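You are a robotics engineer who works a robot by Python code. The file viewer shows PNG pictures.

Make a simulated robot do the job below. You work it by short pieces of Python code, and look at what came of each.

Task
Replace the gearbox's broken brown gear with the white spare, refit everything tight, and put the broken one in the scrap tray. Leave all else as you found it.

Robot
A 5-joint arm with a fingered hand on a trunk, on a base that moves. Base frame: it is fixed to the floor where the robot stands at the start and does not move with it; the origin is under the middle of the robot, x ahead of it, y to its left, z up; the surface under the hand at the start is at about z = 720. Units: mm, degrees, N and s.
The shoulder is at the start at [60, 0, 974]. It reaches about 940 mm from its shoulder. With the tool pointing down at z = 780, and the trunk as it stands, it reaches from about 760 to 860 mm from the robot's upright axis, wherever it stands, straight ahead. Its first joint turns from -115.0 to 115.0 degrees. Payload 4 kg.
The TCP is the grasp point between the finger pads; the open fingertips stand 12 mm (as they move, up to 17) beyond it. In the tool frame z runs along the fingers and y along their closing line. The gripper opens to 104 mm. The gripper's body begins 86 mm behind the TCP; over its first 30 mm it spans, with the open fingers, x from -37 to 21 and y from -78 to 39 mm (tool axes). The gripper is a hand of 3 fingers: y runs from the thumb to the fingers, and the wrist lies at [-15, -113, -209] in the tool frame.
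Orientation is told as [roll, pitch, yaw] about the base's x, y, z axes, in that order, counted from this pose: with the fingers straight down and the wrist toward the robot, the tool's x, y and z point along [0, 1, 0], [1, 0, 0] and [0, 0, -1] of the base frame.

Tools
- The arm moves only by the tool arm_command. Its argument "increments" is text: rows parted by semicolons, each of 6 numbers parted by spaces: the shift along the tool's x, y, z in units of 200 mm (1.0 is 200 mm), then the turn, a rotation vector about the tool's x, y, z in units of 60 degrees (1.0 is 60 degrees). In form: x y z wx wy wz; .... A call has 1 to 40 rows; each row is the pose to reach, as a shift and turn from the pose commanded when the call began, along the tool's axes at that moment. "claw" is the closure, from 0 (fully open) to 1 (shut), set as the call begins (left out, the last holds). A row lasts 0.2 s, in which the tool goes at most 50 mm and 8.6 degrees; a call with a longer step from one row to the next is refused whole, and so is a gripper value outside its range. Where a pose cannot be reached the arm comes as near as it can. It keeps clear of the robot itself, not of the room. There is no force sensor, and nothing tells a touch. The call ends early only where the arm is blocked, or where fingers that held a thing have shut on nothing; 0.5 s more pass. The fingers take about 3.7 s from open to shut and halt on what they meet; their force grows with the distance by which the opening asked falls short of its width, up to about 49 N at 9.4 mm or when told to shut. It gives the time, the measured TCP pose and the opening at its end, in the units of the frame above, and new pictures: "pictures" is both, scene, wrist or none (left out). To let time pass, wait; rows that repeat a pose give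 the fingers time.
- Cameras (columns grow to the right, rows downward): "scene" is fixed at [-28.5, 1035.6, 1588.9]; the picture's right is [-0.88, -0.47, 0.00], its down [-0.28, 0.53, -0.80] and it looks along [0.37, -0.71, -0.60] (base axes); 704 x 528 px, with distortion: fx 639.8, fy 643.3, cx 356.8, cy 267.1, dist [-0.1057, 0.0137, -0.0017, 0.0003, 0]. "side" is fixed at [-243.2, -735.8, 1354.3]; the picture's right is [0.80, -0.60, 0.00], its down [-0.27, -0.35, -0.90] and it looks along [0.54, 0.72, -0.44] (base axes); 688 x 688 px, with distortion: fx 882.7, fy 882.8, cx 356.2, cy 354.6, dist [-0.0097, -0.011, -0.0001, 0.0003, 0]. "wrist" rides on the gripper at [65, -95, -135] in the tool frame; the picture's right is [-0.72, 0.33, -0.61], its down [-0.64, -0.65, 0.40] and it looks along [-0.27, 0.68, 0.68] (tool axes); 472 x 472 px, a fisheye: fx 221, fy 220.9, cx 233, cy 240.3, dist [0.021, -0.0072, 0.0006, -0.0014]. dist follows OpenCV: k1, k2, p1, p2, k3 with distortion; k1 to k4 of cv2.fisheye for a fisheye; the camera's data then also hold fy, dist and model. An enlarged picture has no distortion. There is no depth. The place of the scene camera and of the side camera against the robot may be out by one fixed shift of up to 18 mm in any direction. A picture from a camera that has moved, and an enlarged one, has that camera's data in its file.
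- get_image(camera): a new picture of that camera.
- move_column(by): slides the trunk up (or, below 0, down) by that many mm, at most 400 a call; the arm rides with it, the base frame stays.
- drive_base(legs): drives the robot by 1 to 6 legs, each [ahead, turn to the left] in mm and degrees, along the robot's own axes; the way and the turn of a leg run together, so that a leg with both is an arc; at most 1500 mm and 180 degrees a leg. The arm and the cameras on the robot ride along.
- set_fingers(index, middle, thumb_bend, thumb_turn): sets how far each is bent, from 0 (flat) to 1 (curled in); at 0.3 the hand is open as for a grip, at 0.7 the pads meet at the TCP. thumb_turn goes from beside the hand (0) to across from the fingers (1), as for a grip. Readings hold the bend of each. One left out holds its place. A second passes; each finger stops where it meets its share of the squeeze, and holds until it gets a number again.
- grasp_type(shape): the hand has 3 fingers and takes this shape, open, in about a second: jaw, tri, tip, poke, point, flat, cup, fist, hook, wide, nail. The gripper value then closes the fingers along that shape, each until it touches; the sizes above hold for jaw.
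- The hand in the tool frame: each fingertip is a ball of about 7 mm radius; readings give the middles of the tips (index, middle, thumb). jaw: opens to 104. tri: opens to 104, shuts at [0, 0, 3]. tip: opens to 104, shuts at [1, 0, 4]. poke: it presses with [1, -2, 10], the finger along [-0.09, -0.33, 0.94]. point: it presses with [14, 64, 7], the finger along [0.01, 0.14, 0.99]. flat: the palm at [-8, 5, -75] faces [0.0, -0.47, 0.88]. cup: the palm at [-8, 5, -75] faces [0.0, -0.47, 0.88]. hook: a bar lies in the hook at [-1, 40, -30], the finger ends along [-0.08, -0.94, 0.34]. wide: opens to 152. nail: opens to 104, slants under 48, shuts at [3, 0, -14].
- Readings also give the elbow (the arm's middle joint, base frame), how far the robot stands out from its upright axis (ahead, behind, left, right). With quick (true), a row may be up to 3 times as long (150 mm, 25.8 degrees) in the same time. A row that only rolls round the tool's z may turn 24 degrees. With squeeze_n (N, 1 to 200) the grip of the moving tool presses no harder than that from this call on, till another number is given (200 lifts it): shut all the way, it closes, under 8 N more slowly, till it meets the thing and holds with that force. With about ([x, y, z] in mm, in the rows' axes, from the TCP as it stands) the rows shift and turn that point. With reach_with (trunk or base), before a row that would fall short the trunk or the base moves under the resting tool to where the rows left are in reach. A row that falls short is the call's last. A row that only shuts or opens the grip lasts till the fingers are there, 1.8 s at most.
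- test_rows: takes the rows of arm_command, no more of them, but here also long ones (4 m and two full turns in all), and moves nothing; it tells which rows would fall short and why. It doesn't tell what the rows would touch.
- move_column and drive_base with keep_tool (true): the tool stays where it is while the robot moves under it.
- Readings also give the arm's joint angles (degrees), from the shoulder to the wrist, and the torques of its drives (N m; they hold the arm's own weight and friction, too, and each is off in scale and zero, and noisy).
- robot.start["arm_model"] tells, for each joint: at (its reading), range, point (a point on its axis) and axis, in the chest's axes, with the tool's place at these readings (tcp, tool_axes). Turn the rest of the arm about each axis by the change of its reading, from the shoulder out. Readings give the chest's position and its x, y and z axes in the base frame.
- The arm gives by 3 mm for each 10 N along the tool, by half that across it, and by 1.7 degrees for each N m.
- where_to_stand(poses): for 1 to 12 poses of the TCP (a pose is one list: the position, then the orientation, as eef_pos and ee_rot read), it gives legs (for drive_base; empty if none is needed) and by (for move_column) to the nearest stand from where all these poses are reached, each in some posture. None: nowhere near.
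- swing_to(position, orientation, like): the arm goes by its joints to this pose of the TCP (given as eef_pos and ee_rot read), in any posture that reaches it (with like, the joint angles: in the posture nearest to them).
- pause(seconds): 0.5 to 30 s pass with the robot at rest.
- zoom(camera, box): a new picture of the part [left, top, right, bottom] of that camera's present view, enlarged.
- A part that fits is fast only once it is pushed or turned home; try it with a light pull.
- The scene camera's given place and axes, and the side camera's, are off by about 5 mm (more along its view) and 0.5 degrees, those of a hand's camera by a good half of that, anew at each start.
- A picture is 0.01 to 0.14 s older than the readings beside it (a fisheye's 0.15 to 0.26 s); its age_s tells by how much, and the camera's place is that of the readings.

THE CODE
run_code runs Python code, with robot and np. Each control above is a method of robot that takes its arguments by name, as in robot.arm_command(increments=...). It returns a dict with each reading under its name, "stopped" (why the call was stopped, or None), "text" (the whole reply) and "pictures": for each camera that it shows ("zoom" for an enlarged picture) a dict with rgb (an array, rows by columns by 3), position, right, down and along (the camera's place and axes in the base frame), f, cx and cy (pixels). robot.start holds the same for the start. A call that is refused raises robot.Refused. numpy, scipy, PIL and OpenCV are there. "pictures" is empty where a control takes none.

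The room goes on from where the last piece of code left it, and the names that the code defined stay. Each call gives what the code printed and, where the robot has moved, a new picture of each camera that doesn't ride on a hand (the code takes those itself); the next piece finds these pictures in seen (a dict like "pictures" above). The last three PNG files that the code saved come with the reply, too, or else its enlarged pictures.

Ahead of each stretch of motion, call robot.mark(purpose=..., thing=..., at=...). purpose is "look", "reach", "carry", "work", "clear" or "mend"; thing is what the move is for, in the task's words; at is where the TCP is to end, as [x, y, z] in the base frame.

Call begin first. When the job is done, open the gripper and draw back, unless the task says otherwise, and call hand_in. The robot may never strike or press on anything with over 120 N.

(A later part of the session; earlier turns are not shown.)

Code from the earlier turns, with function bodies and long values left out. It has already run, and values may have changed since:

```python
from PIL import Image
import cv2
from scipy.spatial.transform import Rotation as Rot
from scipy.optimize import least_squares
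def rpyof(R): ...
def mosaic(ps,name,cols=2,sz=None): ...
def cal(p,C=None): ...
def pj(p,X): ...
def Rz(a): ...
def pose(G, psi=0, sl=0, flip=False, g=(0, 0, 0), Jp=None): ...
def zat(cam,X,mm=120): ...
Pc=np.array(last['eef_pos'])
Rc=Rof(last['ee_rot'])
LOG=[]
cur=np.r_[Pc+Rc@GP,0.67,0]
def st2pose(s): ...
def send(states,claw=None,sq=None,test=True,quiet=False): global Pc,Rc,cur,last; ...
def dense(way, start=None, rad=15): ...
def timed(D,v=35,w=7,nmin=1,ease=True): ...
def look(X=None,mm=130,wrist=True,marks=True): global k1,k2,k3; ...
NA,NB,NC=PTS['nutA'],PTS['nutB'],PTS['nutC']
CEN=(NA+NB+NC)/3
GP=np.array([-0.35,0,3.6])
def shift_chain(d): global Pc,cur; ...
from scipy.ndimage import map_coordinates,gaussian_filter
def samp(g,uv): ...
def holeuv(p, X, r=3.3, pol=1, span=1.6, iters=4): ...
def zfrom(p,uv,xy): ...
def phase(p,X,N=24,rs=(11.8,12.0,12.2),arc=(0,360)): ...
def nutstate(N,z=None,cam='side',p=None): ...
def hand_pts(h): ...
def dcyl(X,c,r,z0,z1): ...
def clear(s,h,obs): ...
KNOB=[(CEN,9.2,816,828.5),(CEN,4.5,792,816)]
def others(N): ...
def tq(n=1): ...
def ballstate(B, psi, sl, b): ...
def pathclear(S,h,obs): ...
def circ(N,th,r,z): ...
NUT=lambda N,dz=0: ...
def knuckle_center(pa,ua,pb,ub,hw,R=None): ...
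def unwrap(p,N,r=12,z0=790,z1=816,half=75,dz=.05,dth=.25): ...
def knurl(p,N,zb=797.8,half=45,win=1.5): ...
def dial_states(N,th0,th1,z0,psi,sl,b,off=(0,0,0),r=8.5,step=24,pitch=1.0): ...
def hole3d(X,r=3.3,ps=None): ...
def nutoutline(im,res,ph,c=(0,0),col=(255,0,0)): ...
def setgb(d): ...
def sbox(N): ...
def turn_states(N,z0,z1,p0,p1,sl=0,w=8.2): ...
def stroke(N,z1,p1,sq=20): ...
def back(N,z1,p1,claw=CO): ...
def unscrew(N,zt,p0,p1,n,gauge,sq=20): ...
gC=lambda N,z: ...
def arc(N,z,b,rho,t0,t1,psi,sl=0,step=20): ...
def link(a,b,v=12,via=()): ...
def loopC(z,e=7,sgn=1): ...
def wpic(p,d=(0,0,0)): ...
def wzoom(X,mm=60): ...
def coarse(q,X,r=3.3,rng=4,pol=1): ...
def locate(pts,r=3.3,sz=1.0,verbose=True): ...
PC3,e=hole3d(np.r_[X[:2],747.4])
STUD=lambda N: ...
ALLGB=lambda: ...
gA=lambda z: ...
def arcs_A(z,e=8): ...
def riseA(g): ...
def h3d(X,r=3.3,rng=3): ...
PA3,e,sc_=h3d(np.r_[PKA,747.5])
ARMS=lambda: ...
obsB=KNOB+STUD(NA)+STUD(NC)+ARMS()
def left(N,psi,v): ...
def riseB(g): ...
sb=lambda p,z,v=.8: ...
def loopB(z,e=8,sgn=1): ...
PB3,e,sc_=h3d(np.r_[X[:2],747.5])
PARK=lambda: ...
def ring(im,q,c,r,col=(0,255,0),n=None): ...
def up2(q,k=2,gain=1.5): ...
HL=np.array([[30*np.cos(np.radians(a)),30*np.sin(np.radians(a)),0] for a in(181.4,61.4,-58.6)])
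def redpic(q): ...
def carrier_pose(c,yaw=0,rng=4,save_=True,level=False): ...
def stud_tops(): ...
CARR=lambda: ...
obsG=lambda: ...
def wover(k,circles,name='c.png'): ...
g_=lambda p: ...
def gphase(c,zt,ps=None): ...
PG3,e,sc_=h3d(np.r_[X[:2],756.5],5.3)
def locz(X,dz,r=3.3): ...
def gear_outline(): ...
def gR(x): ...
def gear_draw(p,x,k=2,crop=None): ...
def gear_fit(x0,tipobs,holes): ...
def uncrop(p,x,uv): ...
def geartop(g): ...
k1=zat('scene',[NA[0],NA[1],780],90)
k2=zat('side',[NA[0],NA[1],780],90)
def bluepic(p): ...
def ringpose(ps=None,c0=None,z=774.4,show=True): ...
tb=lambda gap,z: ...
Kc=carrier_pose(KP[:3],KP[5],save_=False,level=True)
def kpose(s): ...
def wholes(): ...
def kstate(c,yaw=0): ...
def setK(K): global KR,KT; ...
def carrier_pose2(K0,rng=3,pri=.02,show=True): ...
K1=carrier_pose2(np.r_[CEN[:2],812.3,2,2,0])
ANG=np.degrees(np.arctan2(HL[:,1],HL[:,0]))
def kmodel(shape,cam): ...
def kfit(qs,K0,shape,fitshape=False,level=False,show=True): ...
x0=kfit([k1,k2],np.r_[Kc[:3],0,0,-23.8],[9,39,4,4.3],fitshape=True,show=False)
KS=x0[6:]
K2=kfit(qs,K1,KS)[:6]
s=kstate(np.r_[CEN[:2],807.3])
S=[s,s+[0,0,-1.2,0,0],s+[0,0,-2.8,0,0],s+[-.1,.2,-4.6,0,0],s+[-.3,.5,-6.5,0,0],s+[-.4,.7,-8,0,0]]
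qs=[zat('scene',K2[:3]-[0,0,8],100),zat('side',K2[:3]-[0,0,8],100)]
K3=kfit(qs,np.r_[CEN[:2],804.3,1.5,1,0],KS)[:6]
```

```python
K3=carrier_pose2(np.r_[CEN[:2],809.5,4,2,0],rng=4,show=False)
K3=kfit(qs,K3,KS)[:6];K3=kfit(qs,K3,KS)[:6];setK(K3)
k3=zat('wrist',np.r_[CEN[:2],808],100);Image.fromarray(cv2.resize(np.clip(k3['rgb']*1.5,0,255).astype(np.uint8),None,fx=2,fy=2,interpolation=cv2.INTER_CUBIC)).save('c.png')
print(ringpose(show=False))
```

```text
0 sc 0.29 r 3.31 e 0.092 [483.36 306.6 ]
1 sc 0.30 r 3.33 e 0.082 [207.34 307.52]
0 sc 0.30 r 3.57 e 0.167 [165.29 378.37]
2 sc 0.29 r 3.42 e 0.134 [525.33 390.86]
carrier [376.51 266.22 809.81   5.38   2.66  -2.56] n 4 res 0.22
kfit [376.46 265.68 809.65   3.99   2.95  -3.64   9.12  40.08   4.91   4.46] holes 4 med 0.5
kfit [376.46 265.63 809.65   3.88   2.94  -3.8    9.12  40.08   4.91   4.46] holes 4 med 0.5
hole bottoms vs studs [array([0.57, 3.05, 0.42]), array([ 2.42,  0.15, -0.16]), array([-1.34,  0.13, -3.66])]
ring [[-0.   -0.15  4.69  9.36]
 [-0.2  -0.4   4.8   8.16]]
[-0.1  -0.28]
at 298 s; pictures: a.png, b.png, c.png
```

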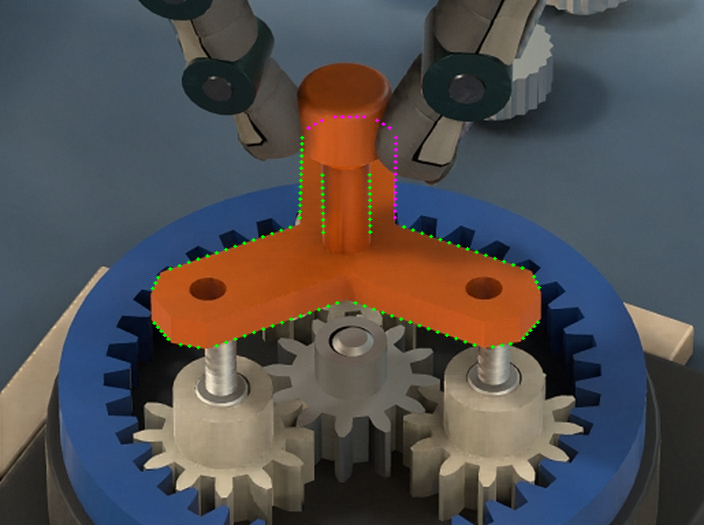

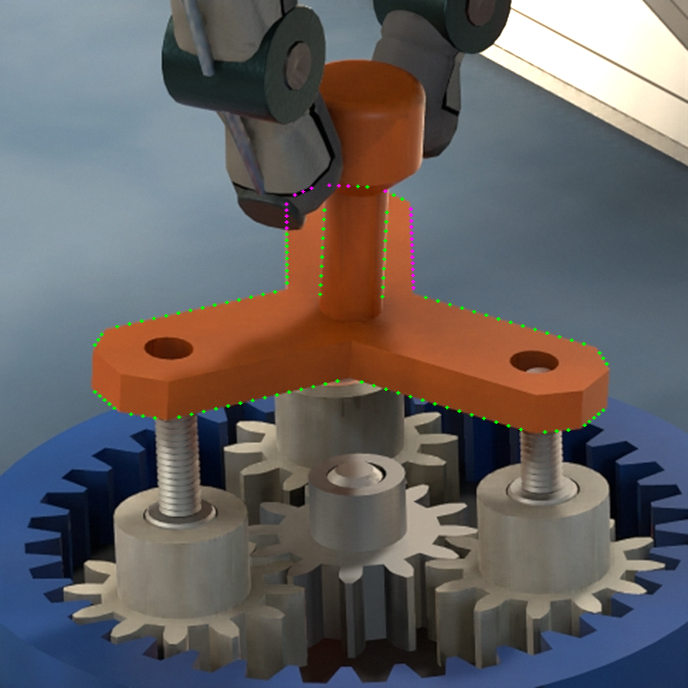

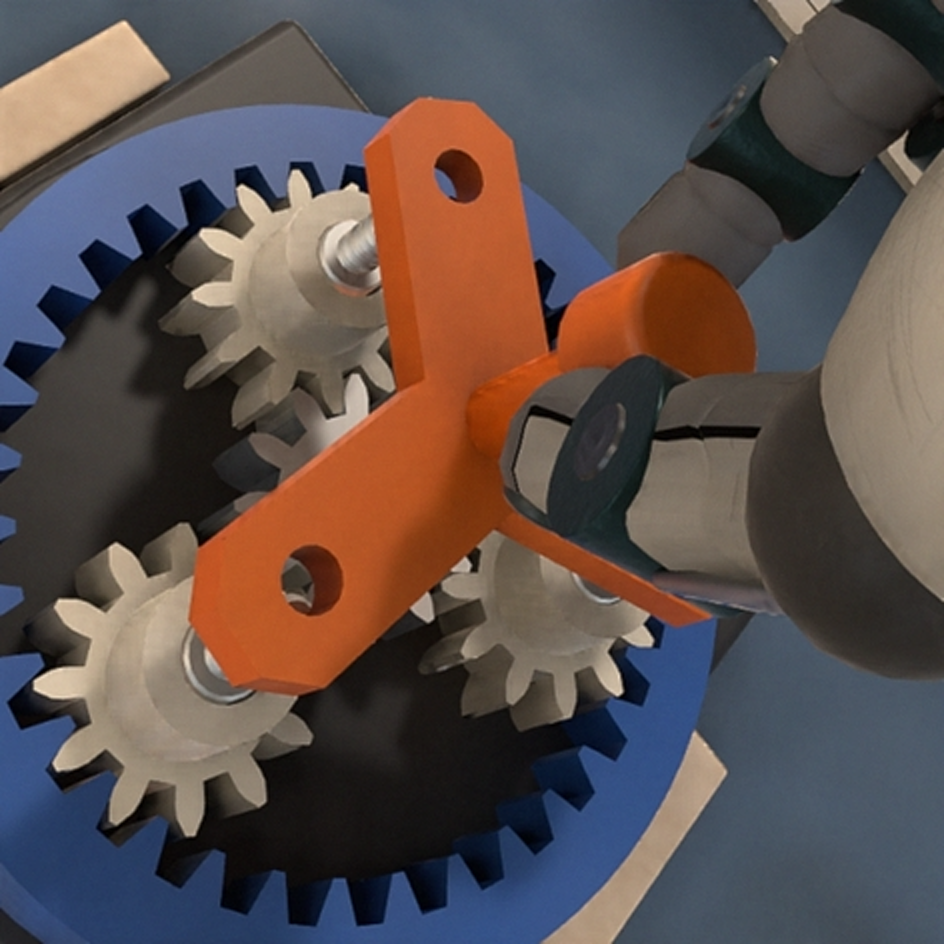

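```python
robot.mark(purpose='mend',thing='orange carrier',at=[376.3,262.5,835])
def rot_about(s,N,deg):
    P,R=st2pose(s);G=np.r_[N[:2],0]+Rz(deg)@(s[:3]-np.r_[N[:2],0]);y=rpyof(R)[2]+deg
    psi=least_squares(lambda x:rpyof(pose(G,x[0],s[4],g=GP)[1])[2]-y,[s[3]]).x[0];return np.r_[G,psi,s[4]]
s0=cur+[0,0,2.0,0,0]
S=[s0]+[rot_about(s0,NC,a) for a in(1.1,2.2,3.0)]
S+=[S[-1]+[0,0,-1,0,0]]*2
print(np.array(S))
r=send(S)
K4=carrier_pose2(np.r_[CEN[:2],808.3,4,2,0],rng=4,show=False)
qs=[zat('scene',K4[:3],100),zat('side',K4[:3],100)]
K4=kfit(qs,K4,KS)[:6];K4=kfit(qs,K4,KS)[:6];setK(K4)
k3=zat('wrist',np.r_[CEN[:2],808],100);Image.fromarray(cv2.resize(np.clip(k3['rgb']*1.5,0,255).astype(np.uint8),None,fx=2,fy=2,interpolation=cv2.INTER_CUBIC)).save('c.png')
```

```text
[[377.63 262.83 834.92  -3.01   0.  ]
 [377.18 262.56 834.92  -1.97   0.  ]
 [376.74 262.29 834.92  -0.93   0.  ]
 [376.42 262.08 834.92  -0.17   0.  ]
 [376.42 262.08 833.92  -0.17   0.  ]
 [376.42 262.08 833.92  -0.17   0.  ]]
t 298.9 s [376.42 262.08 833.92  -0.17   0.  ] eP [-1.    0.7  -0.82] eR [ 0.04 -0.2   0.1 ] w 14.6 tips [1.8, 11.5, 3.9] [3.0, -13.5, 2.4] tq [-0.27, -20.78, -6.28, -0.81, 0.34] None
0 sc 0.28 r 3.41 e 0.031 [498.15 317.23]
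1 sc 0.30 r 3.40 e 0.040 [223.34 331.81]
0 sc 0.13 r 3.40 e 0.073 [168.74 412.11]
2 sc 0.19 r 3.46 e 0.072 [528.51 403.09]
carrier [374.93 264.51 805.65   1.63   1.94   0.25] n 4 res 0.2
kfit [374.91 264.46 805.55   1.69   1.89   0.28   9.12  40.08   4.91   4.46] holes 2 med 0.48
kfit [374.91 264.45 805.55   1.67   1.89   0.27   9.12  40.08   4.91   4.46] holes 2 med 0.47
hole bottoms vs studs [array([-0.92, -0.46, -4.28]), array([-0.89, -0.17, -4.94]), array([-0.9 , -0.31, -6.5 ])]
at 299 s; pictures: scene, side, a.png, b.png, c.png
```

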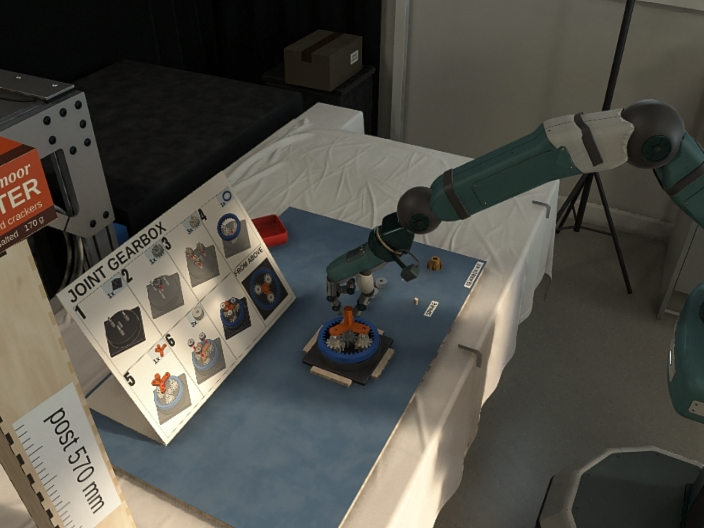

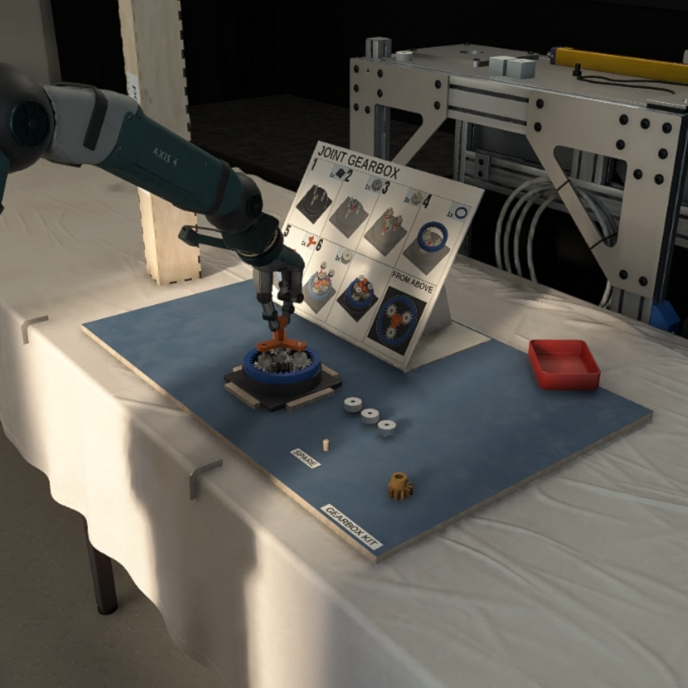

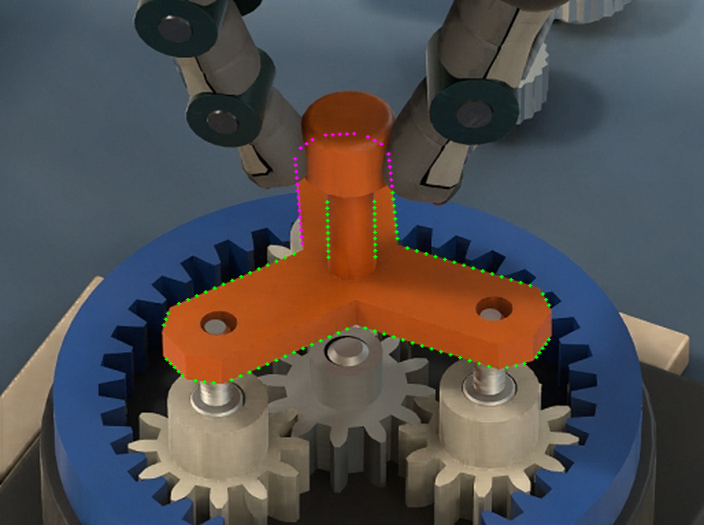

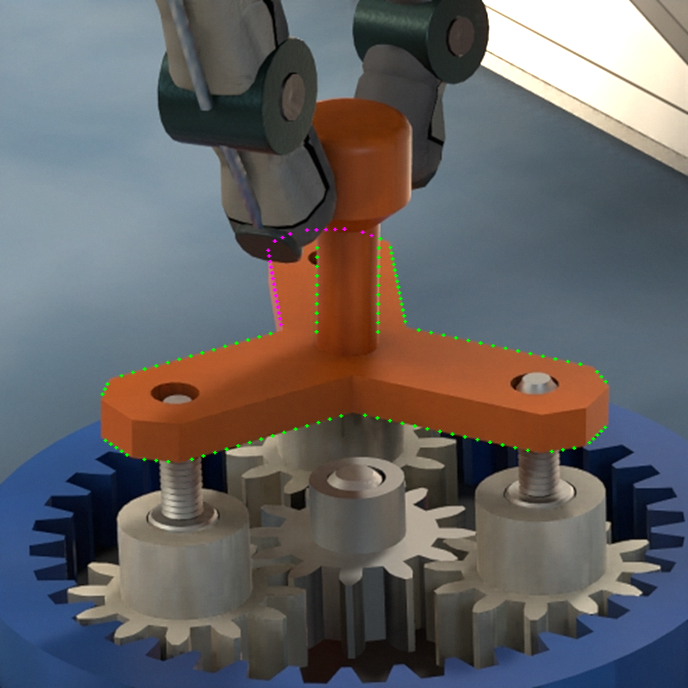

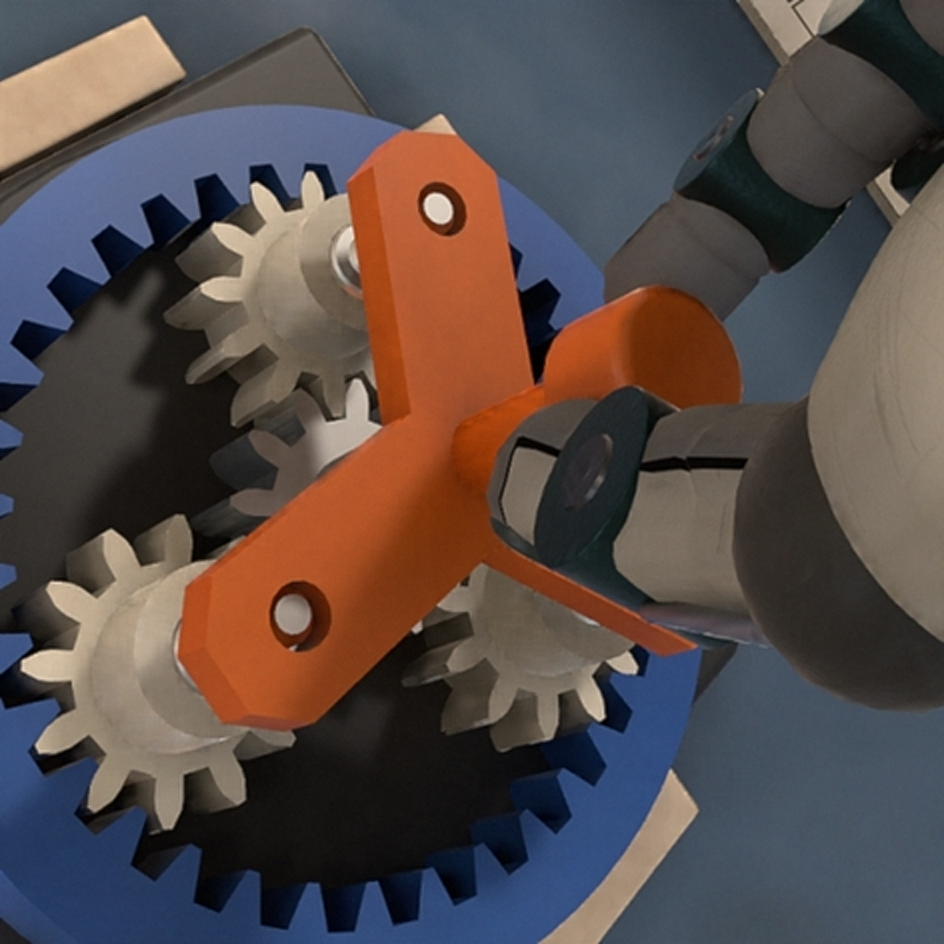

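```python
s=cur+[-.3,1.2,-13.8,0,0]
robot.mark(purpose='carry',thing='orange carrier',at=[float(s[0]),float(s[1]),float(s[2]+3.6)])
S=list(timed(dense([cur+[-.15,.7,-5,0,0],s],rad=3),3,7))
r=send(S+[s])
qs=[zat('scene',np.r_[CEN[:2],793],100),zat('side',np.r_[CEN[:2],793],100)]
K5=kfit(qs,np.r_[CEN[:2],792.8,0,0,0],KS)[:6];K5=kfit(qs,K5,KS)[:6];setK(K5)
```

```text
t 300.6 s [376.12 263.28 820.12  -0.17   0.  ] eP [-0.6  -0.6  -1.12] eR [ 0.14 -0.16  0.  ] w 14.6 tips [1.8, 11.5, 3.9] [3.0, -13.5, 2.4] tq [0.09, -19.29, -4.95, -0.67, 0.3] None
kfit [374.88 264.75 793.3    0.3    0.64   0.17   9.12  40.08   4.91   4.46] holes 0 med 0.5
kfit [374.88 264.75 793.3    0.3    0.64   0.18   9.12  40.08   4.91   4.46] holes 0 med 0.5
hole bottoms vs studs [array([ -0.84,  -0.24, -17.17]), array([ -0.75,  -0.03, -17.52]), array([ -0.83,  -0.2 , -17.81])]
at 301 s; pictures: scene, side, a.png, b.png
```

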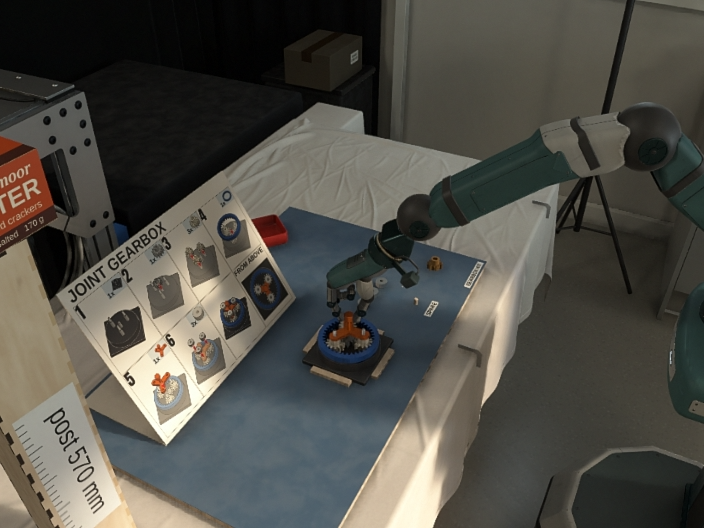

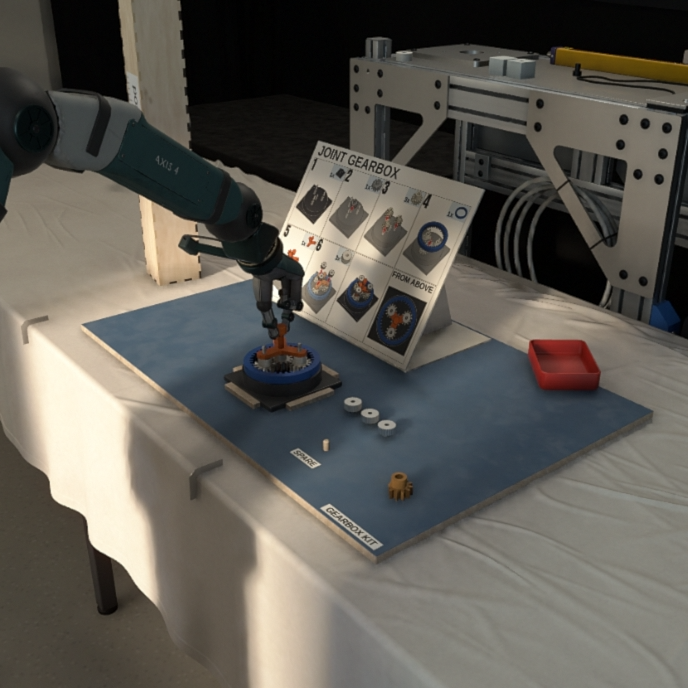

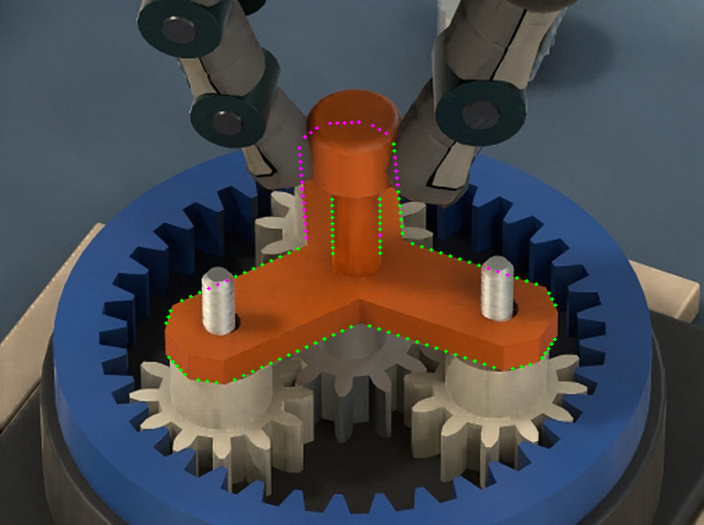

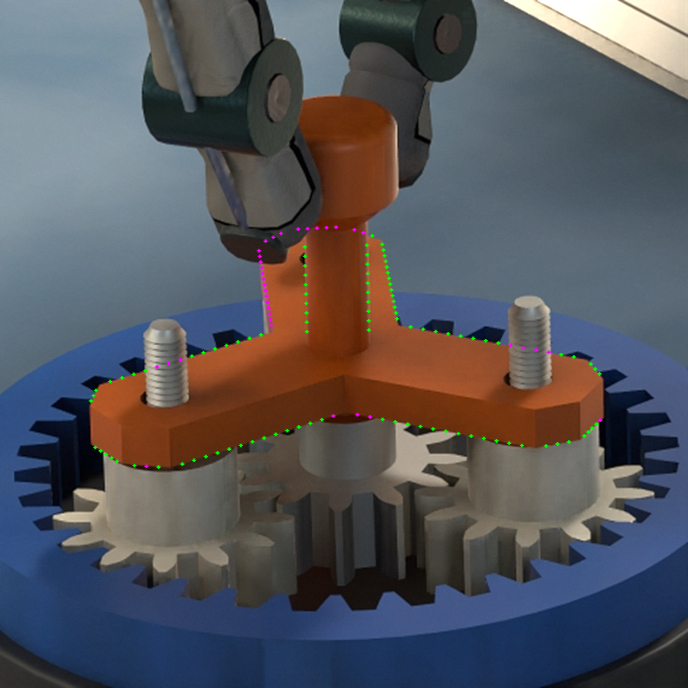

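```python
PB4=h3d(np.r_[PB3[:2],747.47]);print(PB4);PB4=PB4[0]
def pinch_at(P,psi,z,ty=0.8):
    # pinch state with the thing ty mm toward the thumb from G
    R=pose(np.r_[P[:2],z],psi,0,g=GP)[1];return np.r_[np.array(P[:2])+ty*R[:2,1],z,psi,0]
sP=pinch_at(PB4,-20,744.5)
S=list(timed(dense([cur+[0,0,27,0,0],[sP[0]-10,sP[1]+90,845,-12,0],sP+[0,0,40,0,0],sP],rad=35),35,7))
obs=KNOB+STUD(NA)+STUD(NB)+STUD(NC)+ALLGB()+PARK()+[(PG3,17,732,757)]
print(len(S),pathclear(S,23.5,obs))
for l in LOG[-60:]:
    t=l['r']['fingertips']
    if 18<l['r']['grip_width']<25: print(l['s'],l['r']['grip_width'],t[0],t[2])
```

```text
(array([408.47,  55.84, 747.5 ]), 0.11, array([0.3 , 3.3 , 0.3 , 3.28]))
11 [ 7.3 16.6 39.3 59.  79.2 77.1 59.6 42.  19.5  4.6  2.7]
[345.95 264.08 809.5   20.     0.  ] 18.9 [1.0, 17.0, 3.6] [0.4, -17.4, 2.9]
[410.  95. 746.  20.   0.] 19.2 [1.0, 17.0, 3.6] [0.4, -17.4, 2.9]
[410.   95.  741.4  20.    0. ] 19.2 [1.0, 17.0, 3.6] [0.4, -17.4, 2.9]
[390.08 290.75 810.   -20.     0.  ] 19.2 [-0.4, 16.1, 4.0] [0.3, -17.7, 2.9]
[410.  55. 746. -20.   0.] 19.0 [-0.4, 16.1, 4.0] [0.3, -17.7, 2.9]
[410.   55.  739.8 -20.    0. ] 19.0 [-0.4, 16.1, 4.0] [0.3, -17.7, 2.9]
at 301 s; pictures: 770_zoom.png, 771_zoom.png
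```

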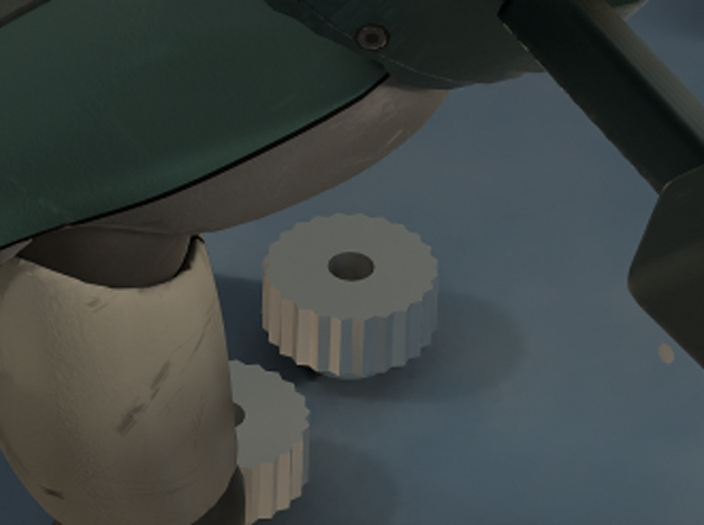

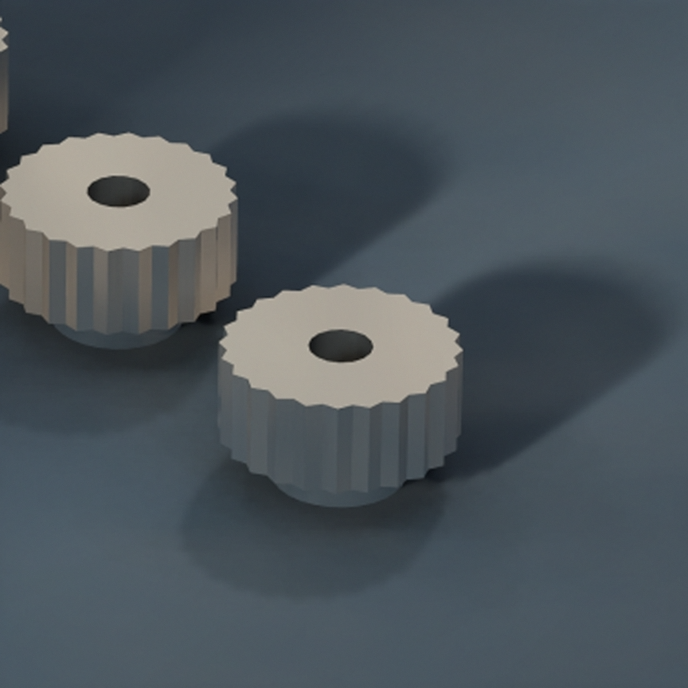

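```python
robot.mark(purpose='clear',thing='orange carrier',at=[float(cur[0]),float(cur[1]),824])
send([cur.copy()],claw=.69)
sP=pinch_at(PB4,-20,748)
robot.mark(purpose='reach',thing='thumb nut',at=[float(sP[0]),float(sP[1]),746])
S=list(timed(dense([cur+[0,0,27,0,0],[sP[0]-10,sP[1]+90,845,-12,0],sP+[0,0,40,0,0],sP],rad=35),35,7))
send(S+[sP])
K5=kfit([zat('scene',np.r_[CEN[:2],793],100),zat('side',np.r_[CEN[:2],793],100)],K5,KS,show=False)[:6]
d=locate([PB4,np.r_[PA3[:2],747.47],np.r_[PC3[:2],747.47]])
look(PB4,110)
```

```text
t 301.9 s [376.12 263.28 820.12  -0.17   0.  ] eP [-0.2   0.6  -0.62] eR [ 0.14 -0.16  0.  ] w 34.0 tips [-0.3, 23.2, 5.0] [-0.4, -24.1, 2.8] tq [-0.2, -20.59, -6.15, -0.84, 0.29] None
t 304.6 s [409.24  55.59 748.   -20.     0.  ] eP [-0.54 -0.27 -0.36] eR [-0.14 -0.06  0.12] w 34.0 tips [-0.3, 23.2, 5.0] [-0.4, -24.1, 2.8] tq [-0.01, -19.75, -5.62, -0.77, 0.34] None
kfit [375.01 264.41 793.     0.09   0.06  -0.05   9.12  40.08   4.91   4.46] holes 0 med 0.49
  hole [408.47  55.84 747.5 ] score 0.30 r 3.28 e 0.03 [-0.37 -0.07  0.  ]
  hole [409.85  94.57 747.47] score 0.30 r 3.28 e 0.03 [-0.31 -0.4   0.  ]
  hole [410.83 135.22 747.47] score 0.30 r 3.26 e 0.02 [-0.15 -0.72  0.  ]
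hand offset [-0.23  0.49  1.11  0.05  0.    0.2 ] res 1.11
at 305 s; pictures: scene, side, a.png, b.png, c.png
```

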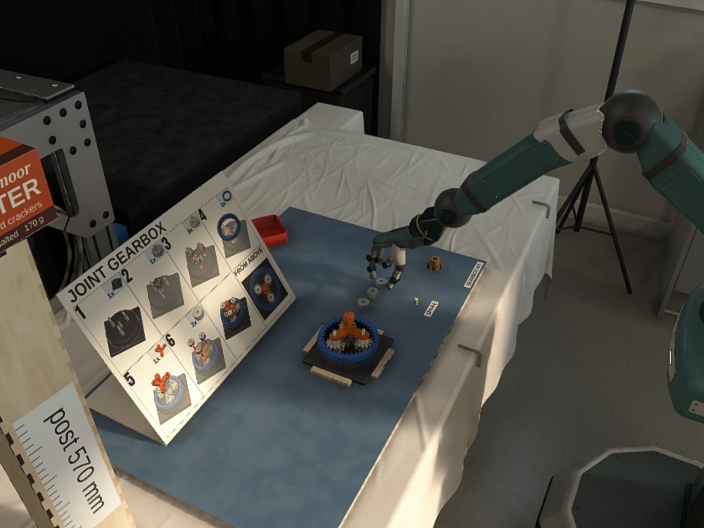

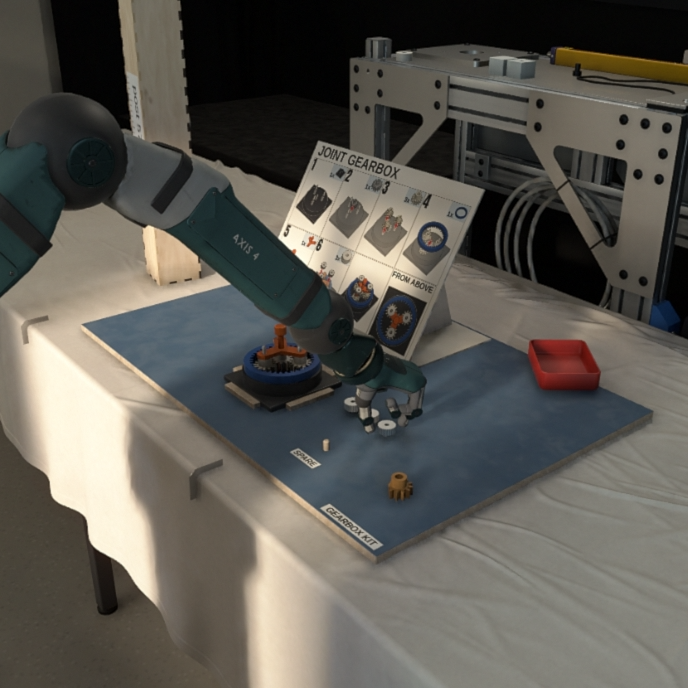

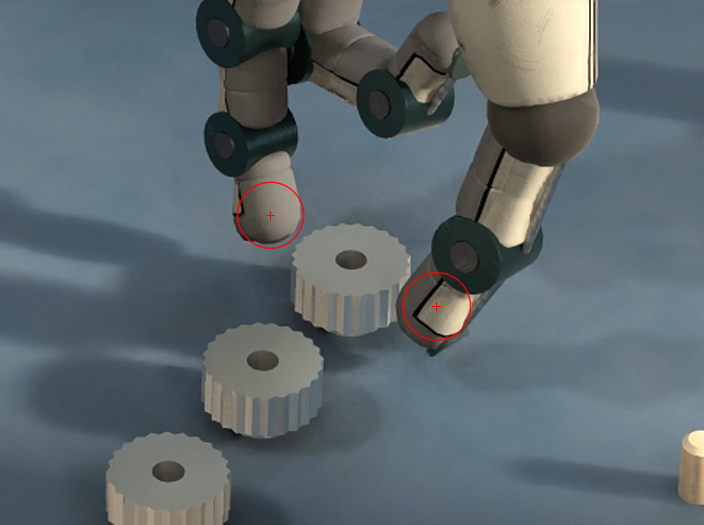

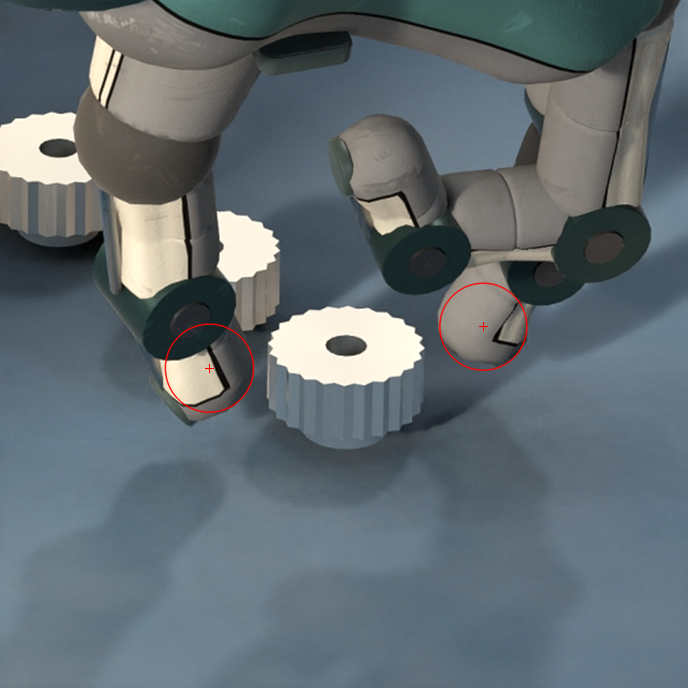

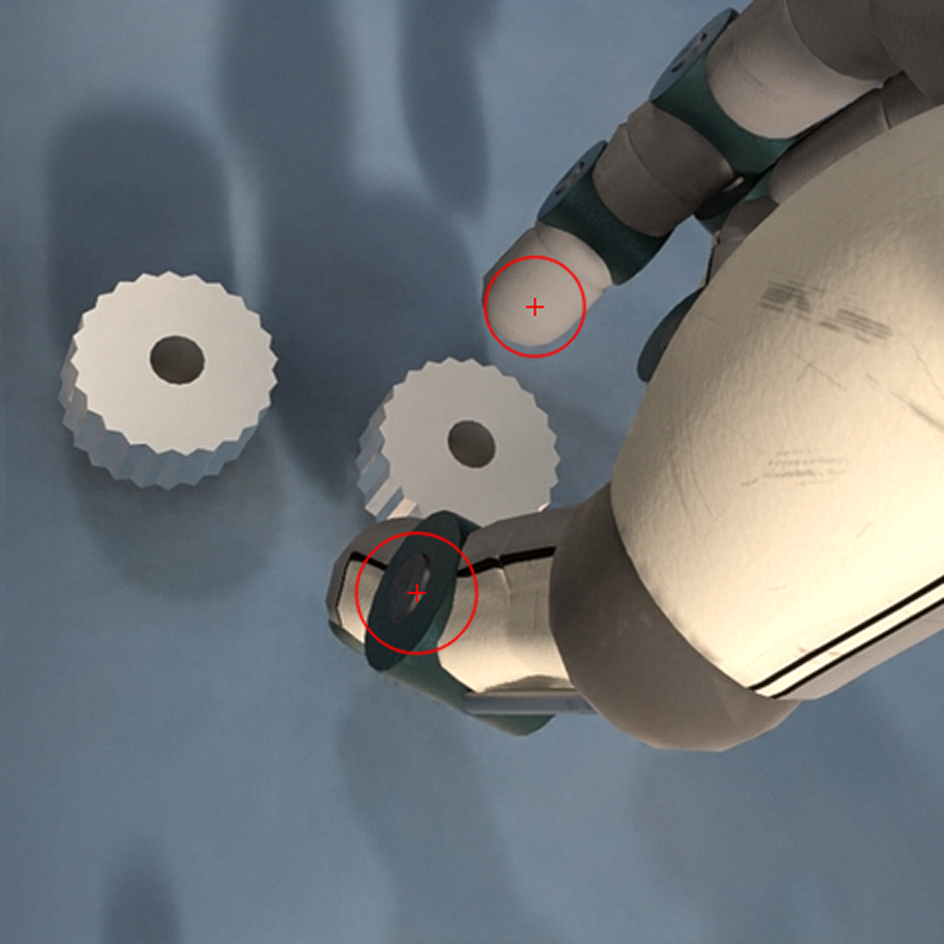

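```python
shift_chain(d)
sP=pinch_at(PB4,-20,742.2)
send([(cur+2*sP)/3,sP])
send([sP,sP],claw=1,sq=12)
N1=h3d(PB4);print(N1)
NT=Rc.T@(N1[0]-Pc);print(NT-GP)
d0=locz(N1[0],0)
look(PB4,90)
# stud tops now
def studtop(N):
    X=np.r_[N[:2],804.8];out=[]
    for cam in('scene','side'):
        q=cal(zat(cam,X-[0,0,5],60));l=np.cross([0,0,1],X-q['position']);l/=np.linalg.norm(l)
        im=q['rgb'].astype(float);out.append(q)
    return out
print(pathclear([sb(-20,z) for z in(830,820,812,808,805.5,802.5)],17,obsB),pathclear([np.r_[NB[:2],z,-20,0] for z in(830,820,812,808,805.5,802.5)],17,obsB))
```

```text
t 305.3 s [409.24  55.59 742.2  -20.     0.  ] eP [ 0.16 -0.67 -0.66] eR [-0.14 -0.06  0.12] w 34.0 tips [-0.3, 23.2, 5.0] [-0.4, -24.1, 2.8] tq [-0.11, -19.57, -5.89, -0.74, 0.23] None
t 307.0 s [409.24  55.59 742.2  -20.     0.  ] eP [ 0.26 -0.57 -0.56] eR [-0.14 -0.06  0.12] w 20.3 tips [-0.5, 16.2, 3.9] [0.4, -17.7, 3.3] tq [0.24, -19.99, -4.74, -0.81, 0.3] None
(array([409.5 ,  55.22, 747.55]), 0.11, array([0.3 , 3.27, 0.3 , 3.28]))
[ 1.2   0.36 -5.22]
wrist offset [-1.31 -0.04  0.  ] r 3.33 sc 0.30
[8.8 6.8 3.1 2.5 1.9 1.6] [8.  6.2 2.6 1.8 1.2 1.2]
at 307 s; pictures: scene, side, a.png, b.png, c.png
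```

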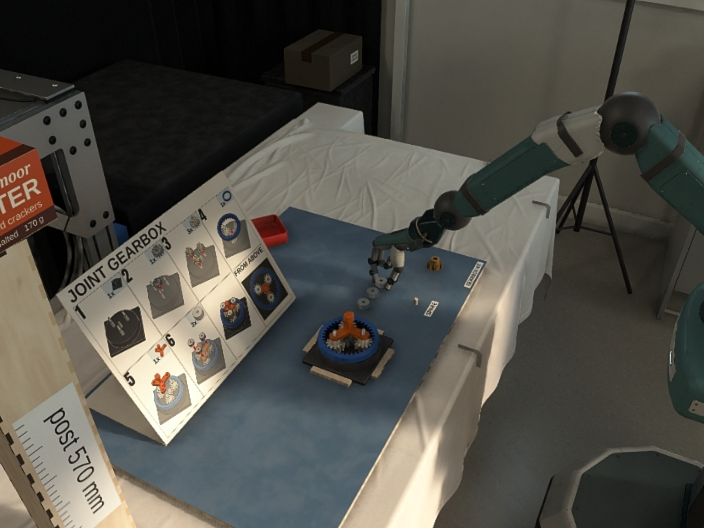

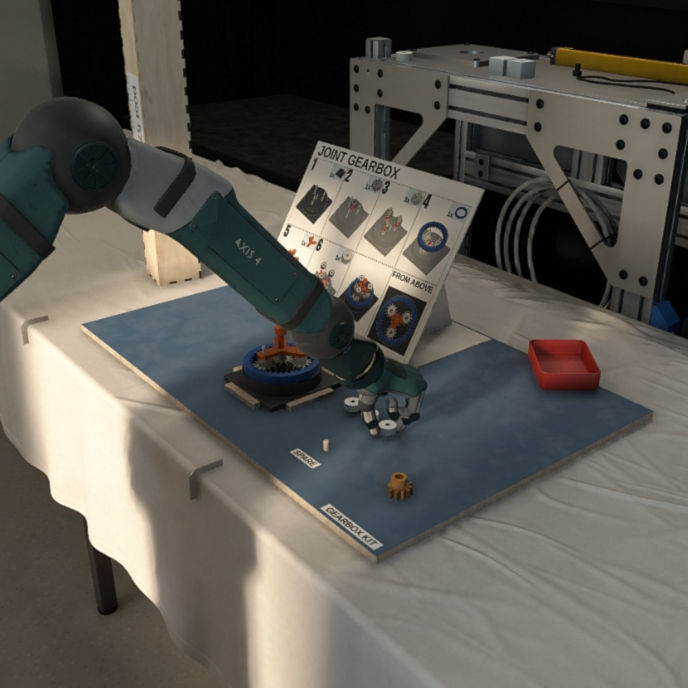

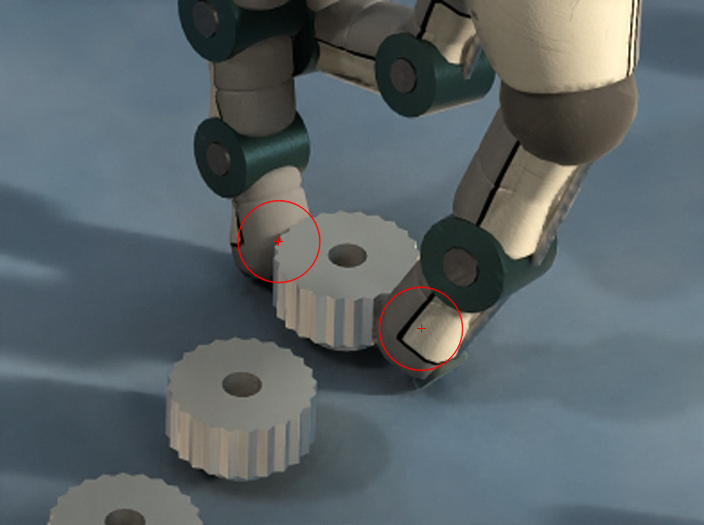

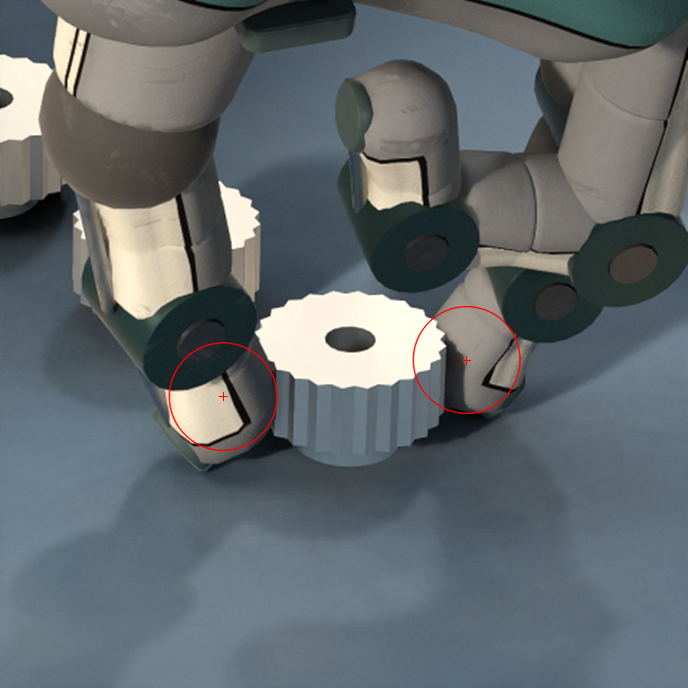

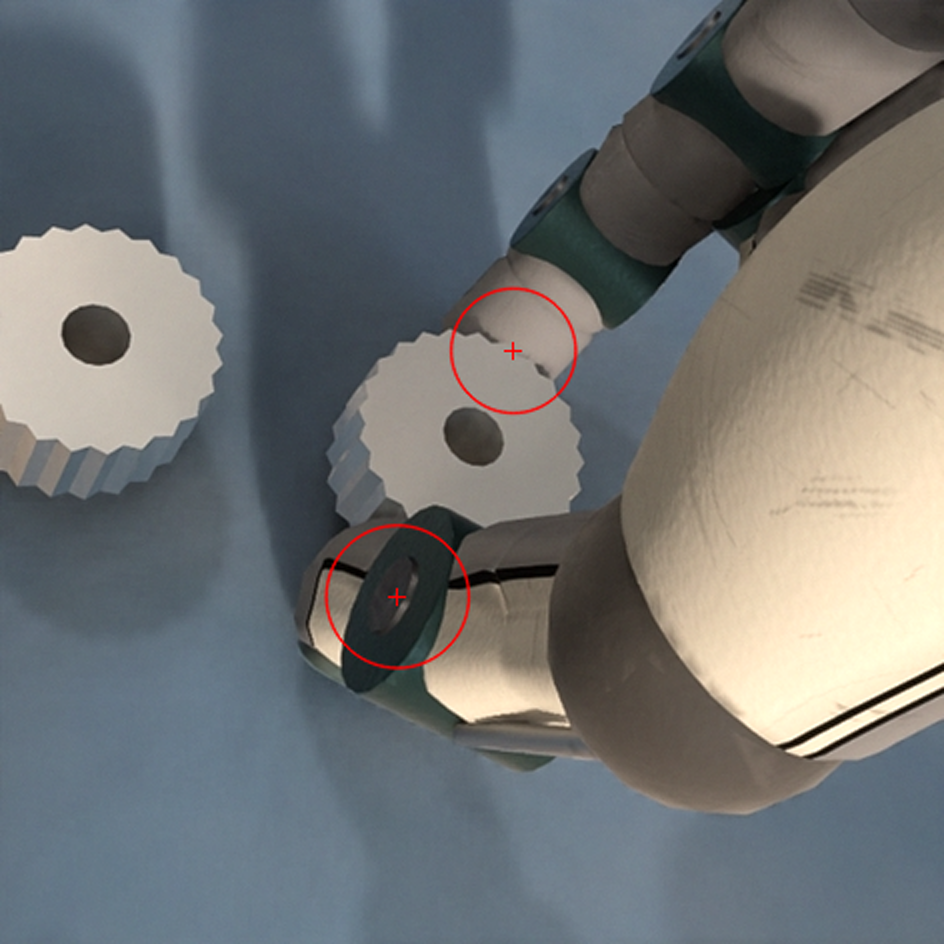

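```python
def studlat(N,cam):
    X=np.r_[N[:2],799.5];q=cal(zat(cam,X,60));l=np.cross([0,0,1],X-q['position']);l/=np.linalg.norm(l)
    t=np.linspace(-5,5,201);zs=np.linspace(-2.5,3,23)
    U=pj(q,(X+t[None,:,None]*l+zs[:,None,None]*[0,0,1]).reshape(-1,3)).reshape(len(zs),len(t),2)
    I=np.stack([samp(q['rgb'][...,c].astype(np.float32),U) for c in range(3)],-1)
    G=np.linalg.norm(np.gradient(gaussian_filter(np.log(I+10),(0,2,0)),axis=1),axis=2).mean(0)
    e=[]
    for sg in(-1,1):
        m=np.abs(t-3*sg)<1.2;k=np.argmax(G*m);w=np.clip(G[k-8:k+9]-.5*G[k],0,None);e.append((t[k-8:k+9]*w).sum()/w.sum())
    return l[:2],np.mean(e),e[1]-e[0],q
o=[studlat(n,c) for n,c in((NA,'scene'),(NB,'scene'),(NA,'side'),(NC,'side'))]
for a in o: print(a[:3])
dd=np.linalg.lstsq(np.array([a[0] for a in o]),np.array([a[1] for a in o]),rcond=None)[0];print(dd)
ims=[]
for a,n in zip(o,(NA,NB,NA,NC)):
    im=a[3]['rgb'].copy();ring(im,a[3],np.r_[n[:2]+dd,804.8],2);ring(im,a[3],np.r_[n[:2]+dd,797],3);ims.append(im[100:440,180:520])
mosaic(ims,'a.png')
```

```text
(array([0.9 , 0.45]), np.float64(-0.1920811763761039), np.float64(6.157521211135381))
(array([0.87, 0.5 ]), np.float64(-0.03400236846706628), np.float64(6.2082252783350445))
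(array([-0.86,  0.51]), np.float64(-0.018758739548349057), np.float64(6.067561793455388))
(array([-0.84,  0.55]), np.float64(0.4243396907227657), np.float64(7.524239605086414))
[-0.18  0.11]
at 307 s; pictures: a.png
```

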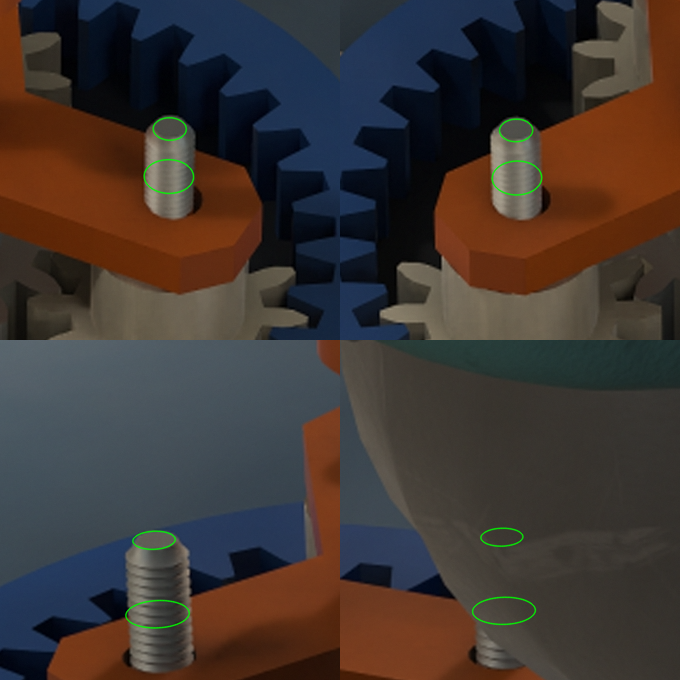

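```python
KN=np.r_[K5[:2],807.8];KNOB[:]=[(KN,9.2,816,828.6),(KN,4.5,792,816)]
obsB=KNOB+STUD(NA)+STUD(NC)+ARMS()
def nstate(top,psi,NT_):
    return ballstate(np.array(top,float),psi,0,NT_)
sT=nstate(np.r_[NB[:2],823],-20,NT);print(sT)
robot.mark(purpose='carry',thing='thumb nut',at=[float(sT[0]),float(sT[1]),809])
S=list(timed(dense([cur+[0,0,60,0,0],sT+[6,-30,38,0,0],sT+[0,0,16,0,0],sT],rad=35),35,7))
def nutclear(S,obs):
    out=[]
    for s in S:
        P,R=st2pose(s);c=P+R@NT;X=np.array([c+[r*np.cos(a),r*np.sin(a),z] for r,z in((12.3,0),(12.3,-10),(7.5,-15)) for a in np.radians(np.arange(0,360,20))])
        out.append(min(dcyl(X,*o).min() for o in obs))
    return np.round(out,1)
print(pathclear(S,17,obsB),nutclear(S,obsB+PARK()[:2]))
assert pathclear(S,17,obsB).min()>2 and nutclear(S,obsB+PARK()[:2]).min()>4
send(S+[sT,sT])
X=np.r_[NB[:2],823]
look(X-[0,0,10],80,marks=False)
print(h3d(X));print(locz(X,0))
```

```text
[389.47 291.46 817.65 -20.     0.  ]
[162.1 161.3 148.  120.5  92.8  68.1  46.8  27.9  14.5   6.4   7.9   5.2] [14.8 25.9 45.2 56.4 64.4 65.3 43.2 28.3 13.8  7.4  9.   9.1]
t 309.9 s [389.47 291.46 817.65 -20.     0.  ] eP [-0.39 -0.31 -2.61] eR [-0.01 -0.3   0.27] w 21.3 tips [0.3, 16.6, 4.0] [-0.5, -18.9, 3.0] tq [-0.34, -21.69, -6.16, -0.9, 0.34] None
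(array([389.12, 290.84, 821.83]), 0.01, array([0.3 , 3.3 , 0.3 , 3.28]))
wrist offset [-0.76  0.19  0.  ] r 3.33 sc 0.30
[-0.76  0.19  0.  ]
at 310 s; pictures: scene, side, a.png, b.png, c.png
```

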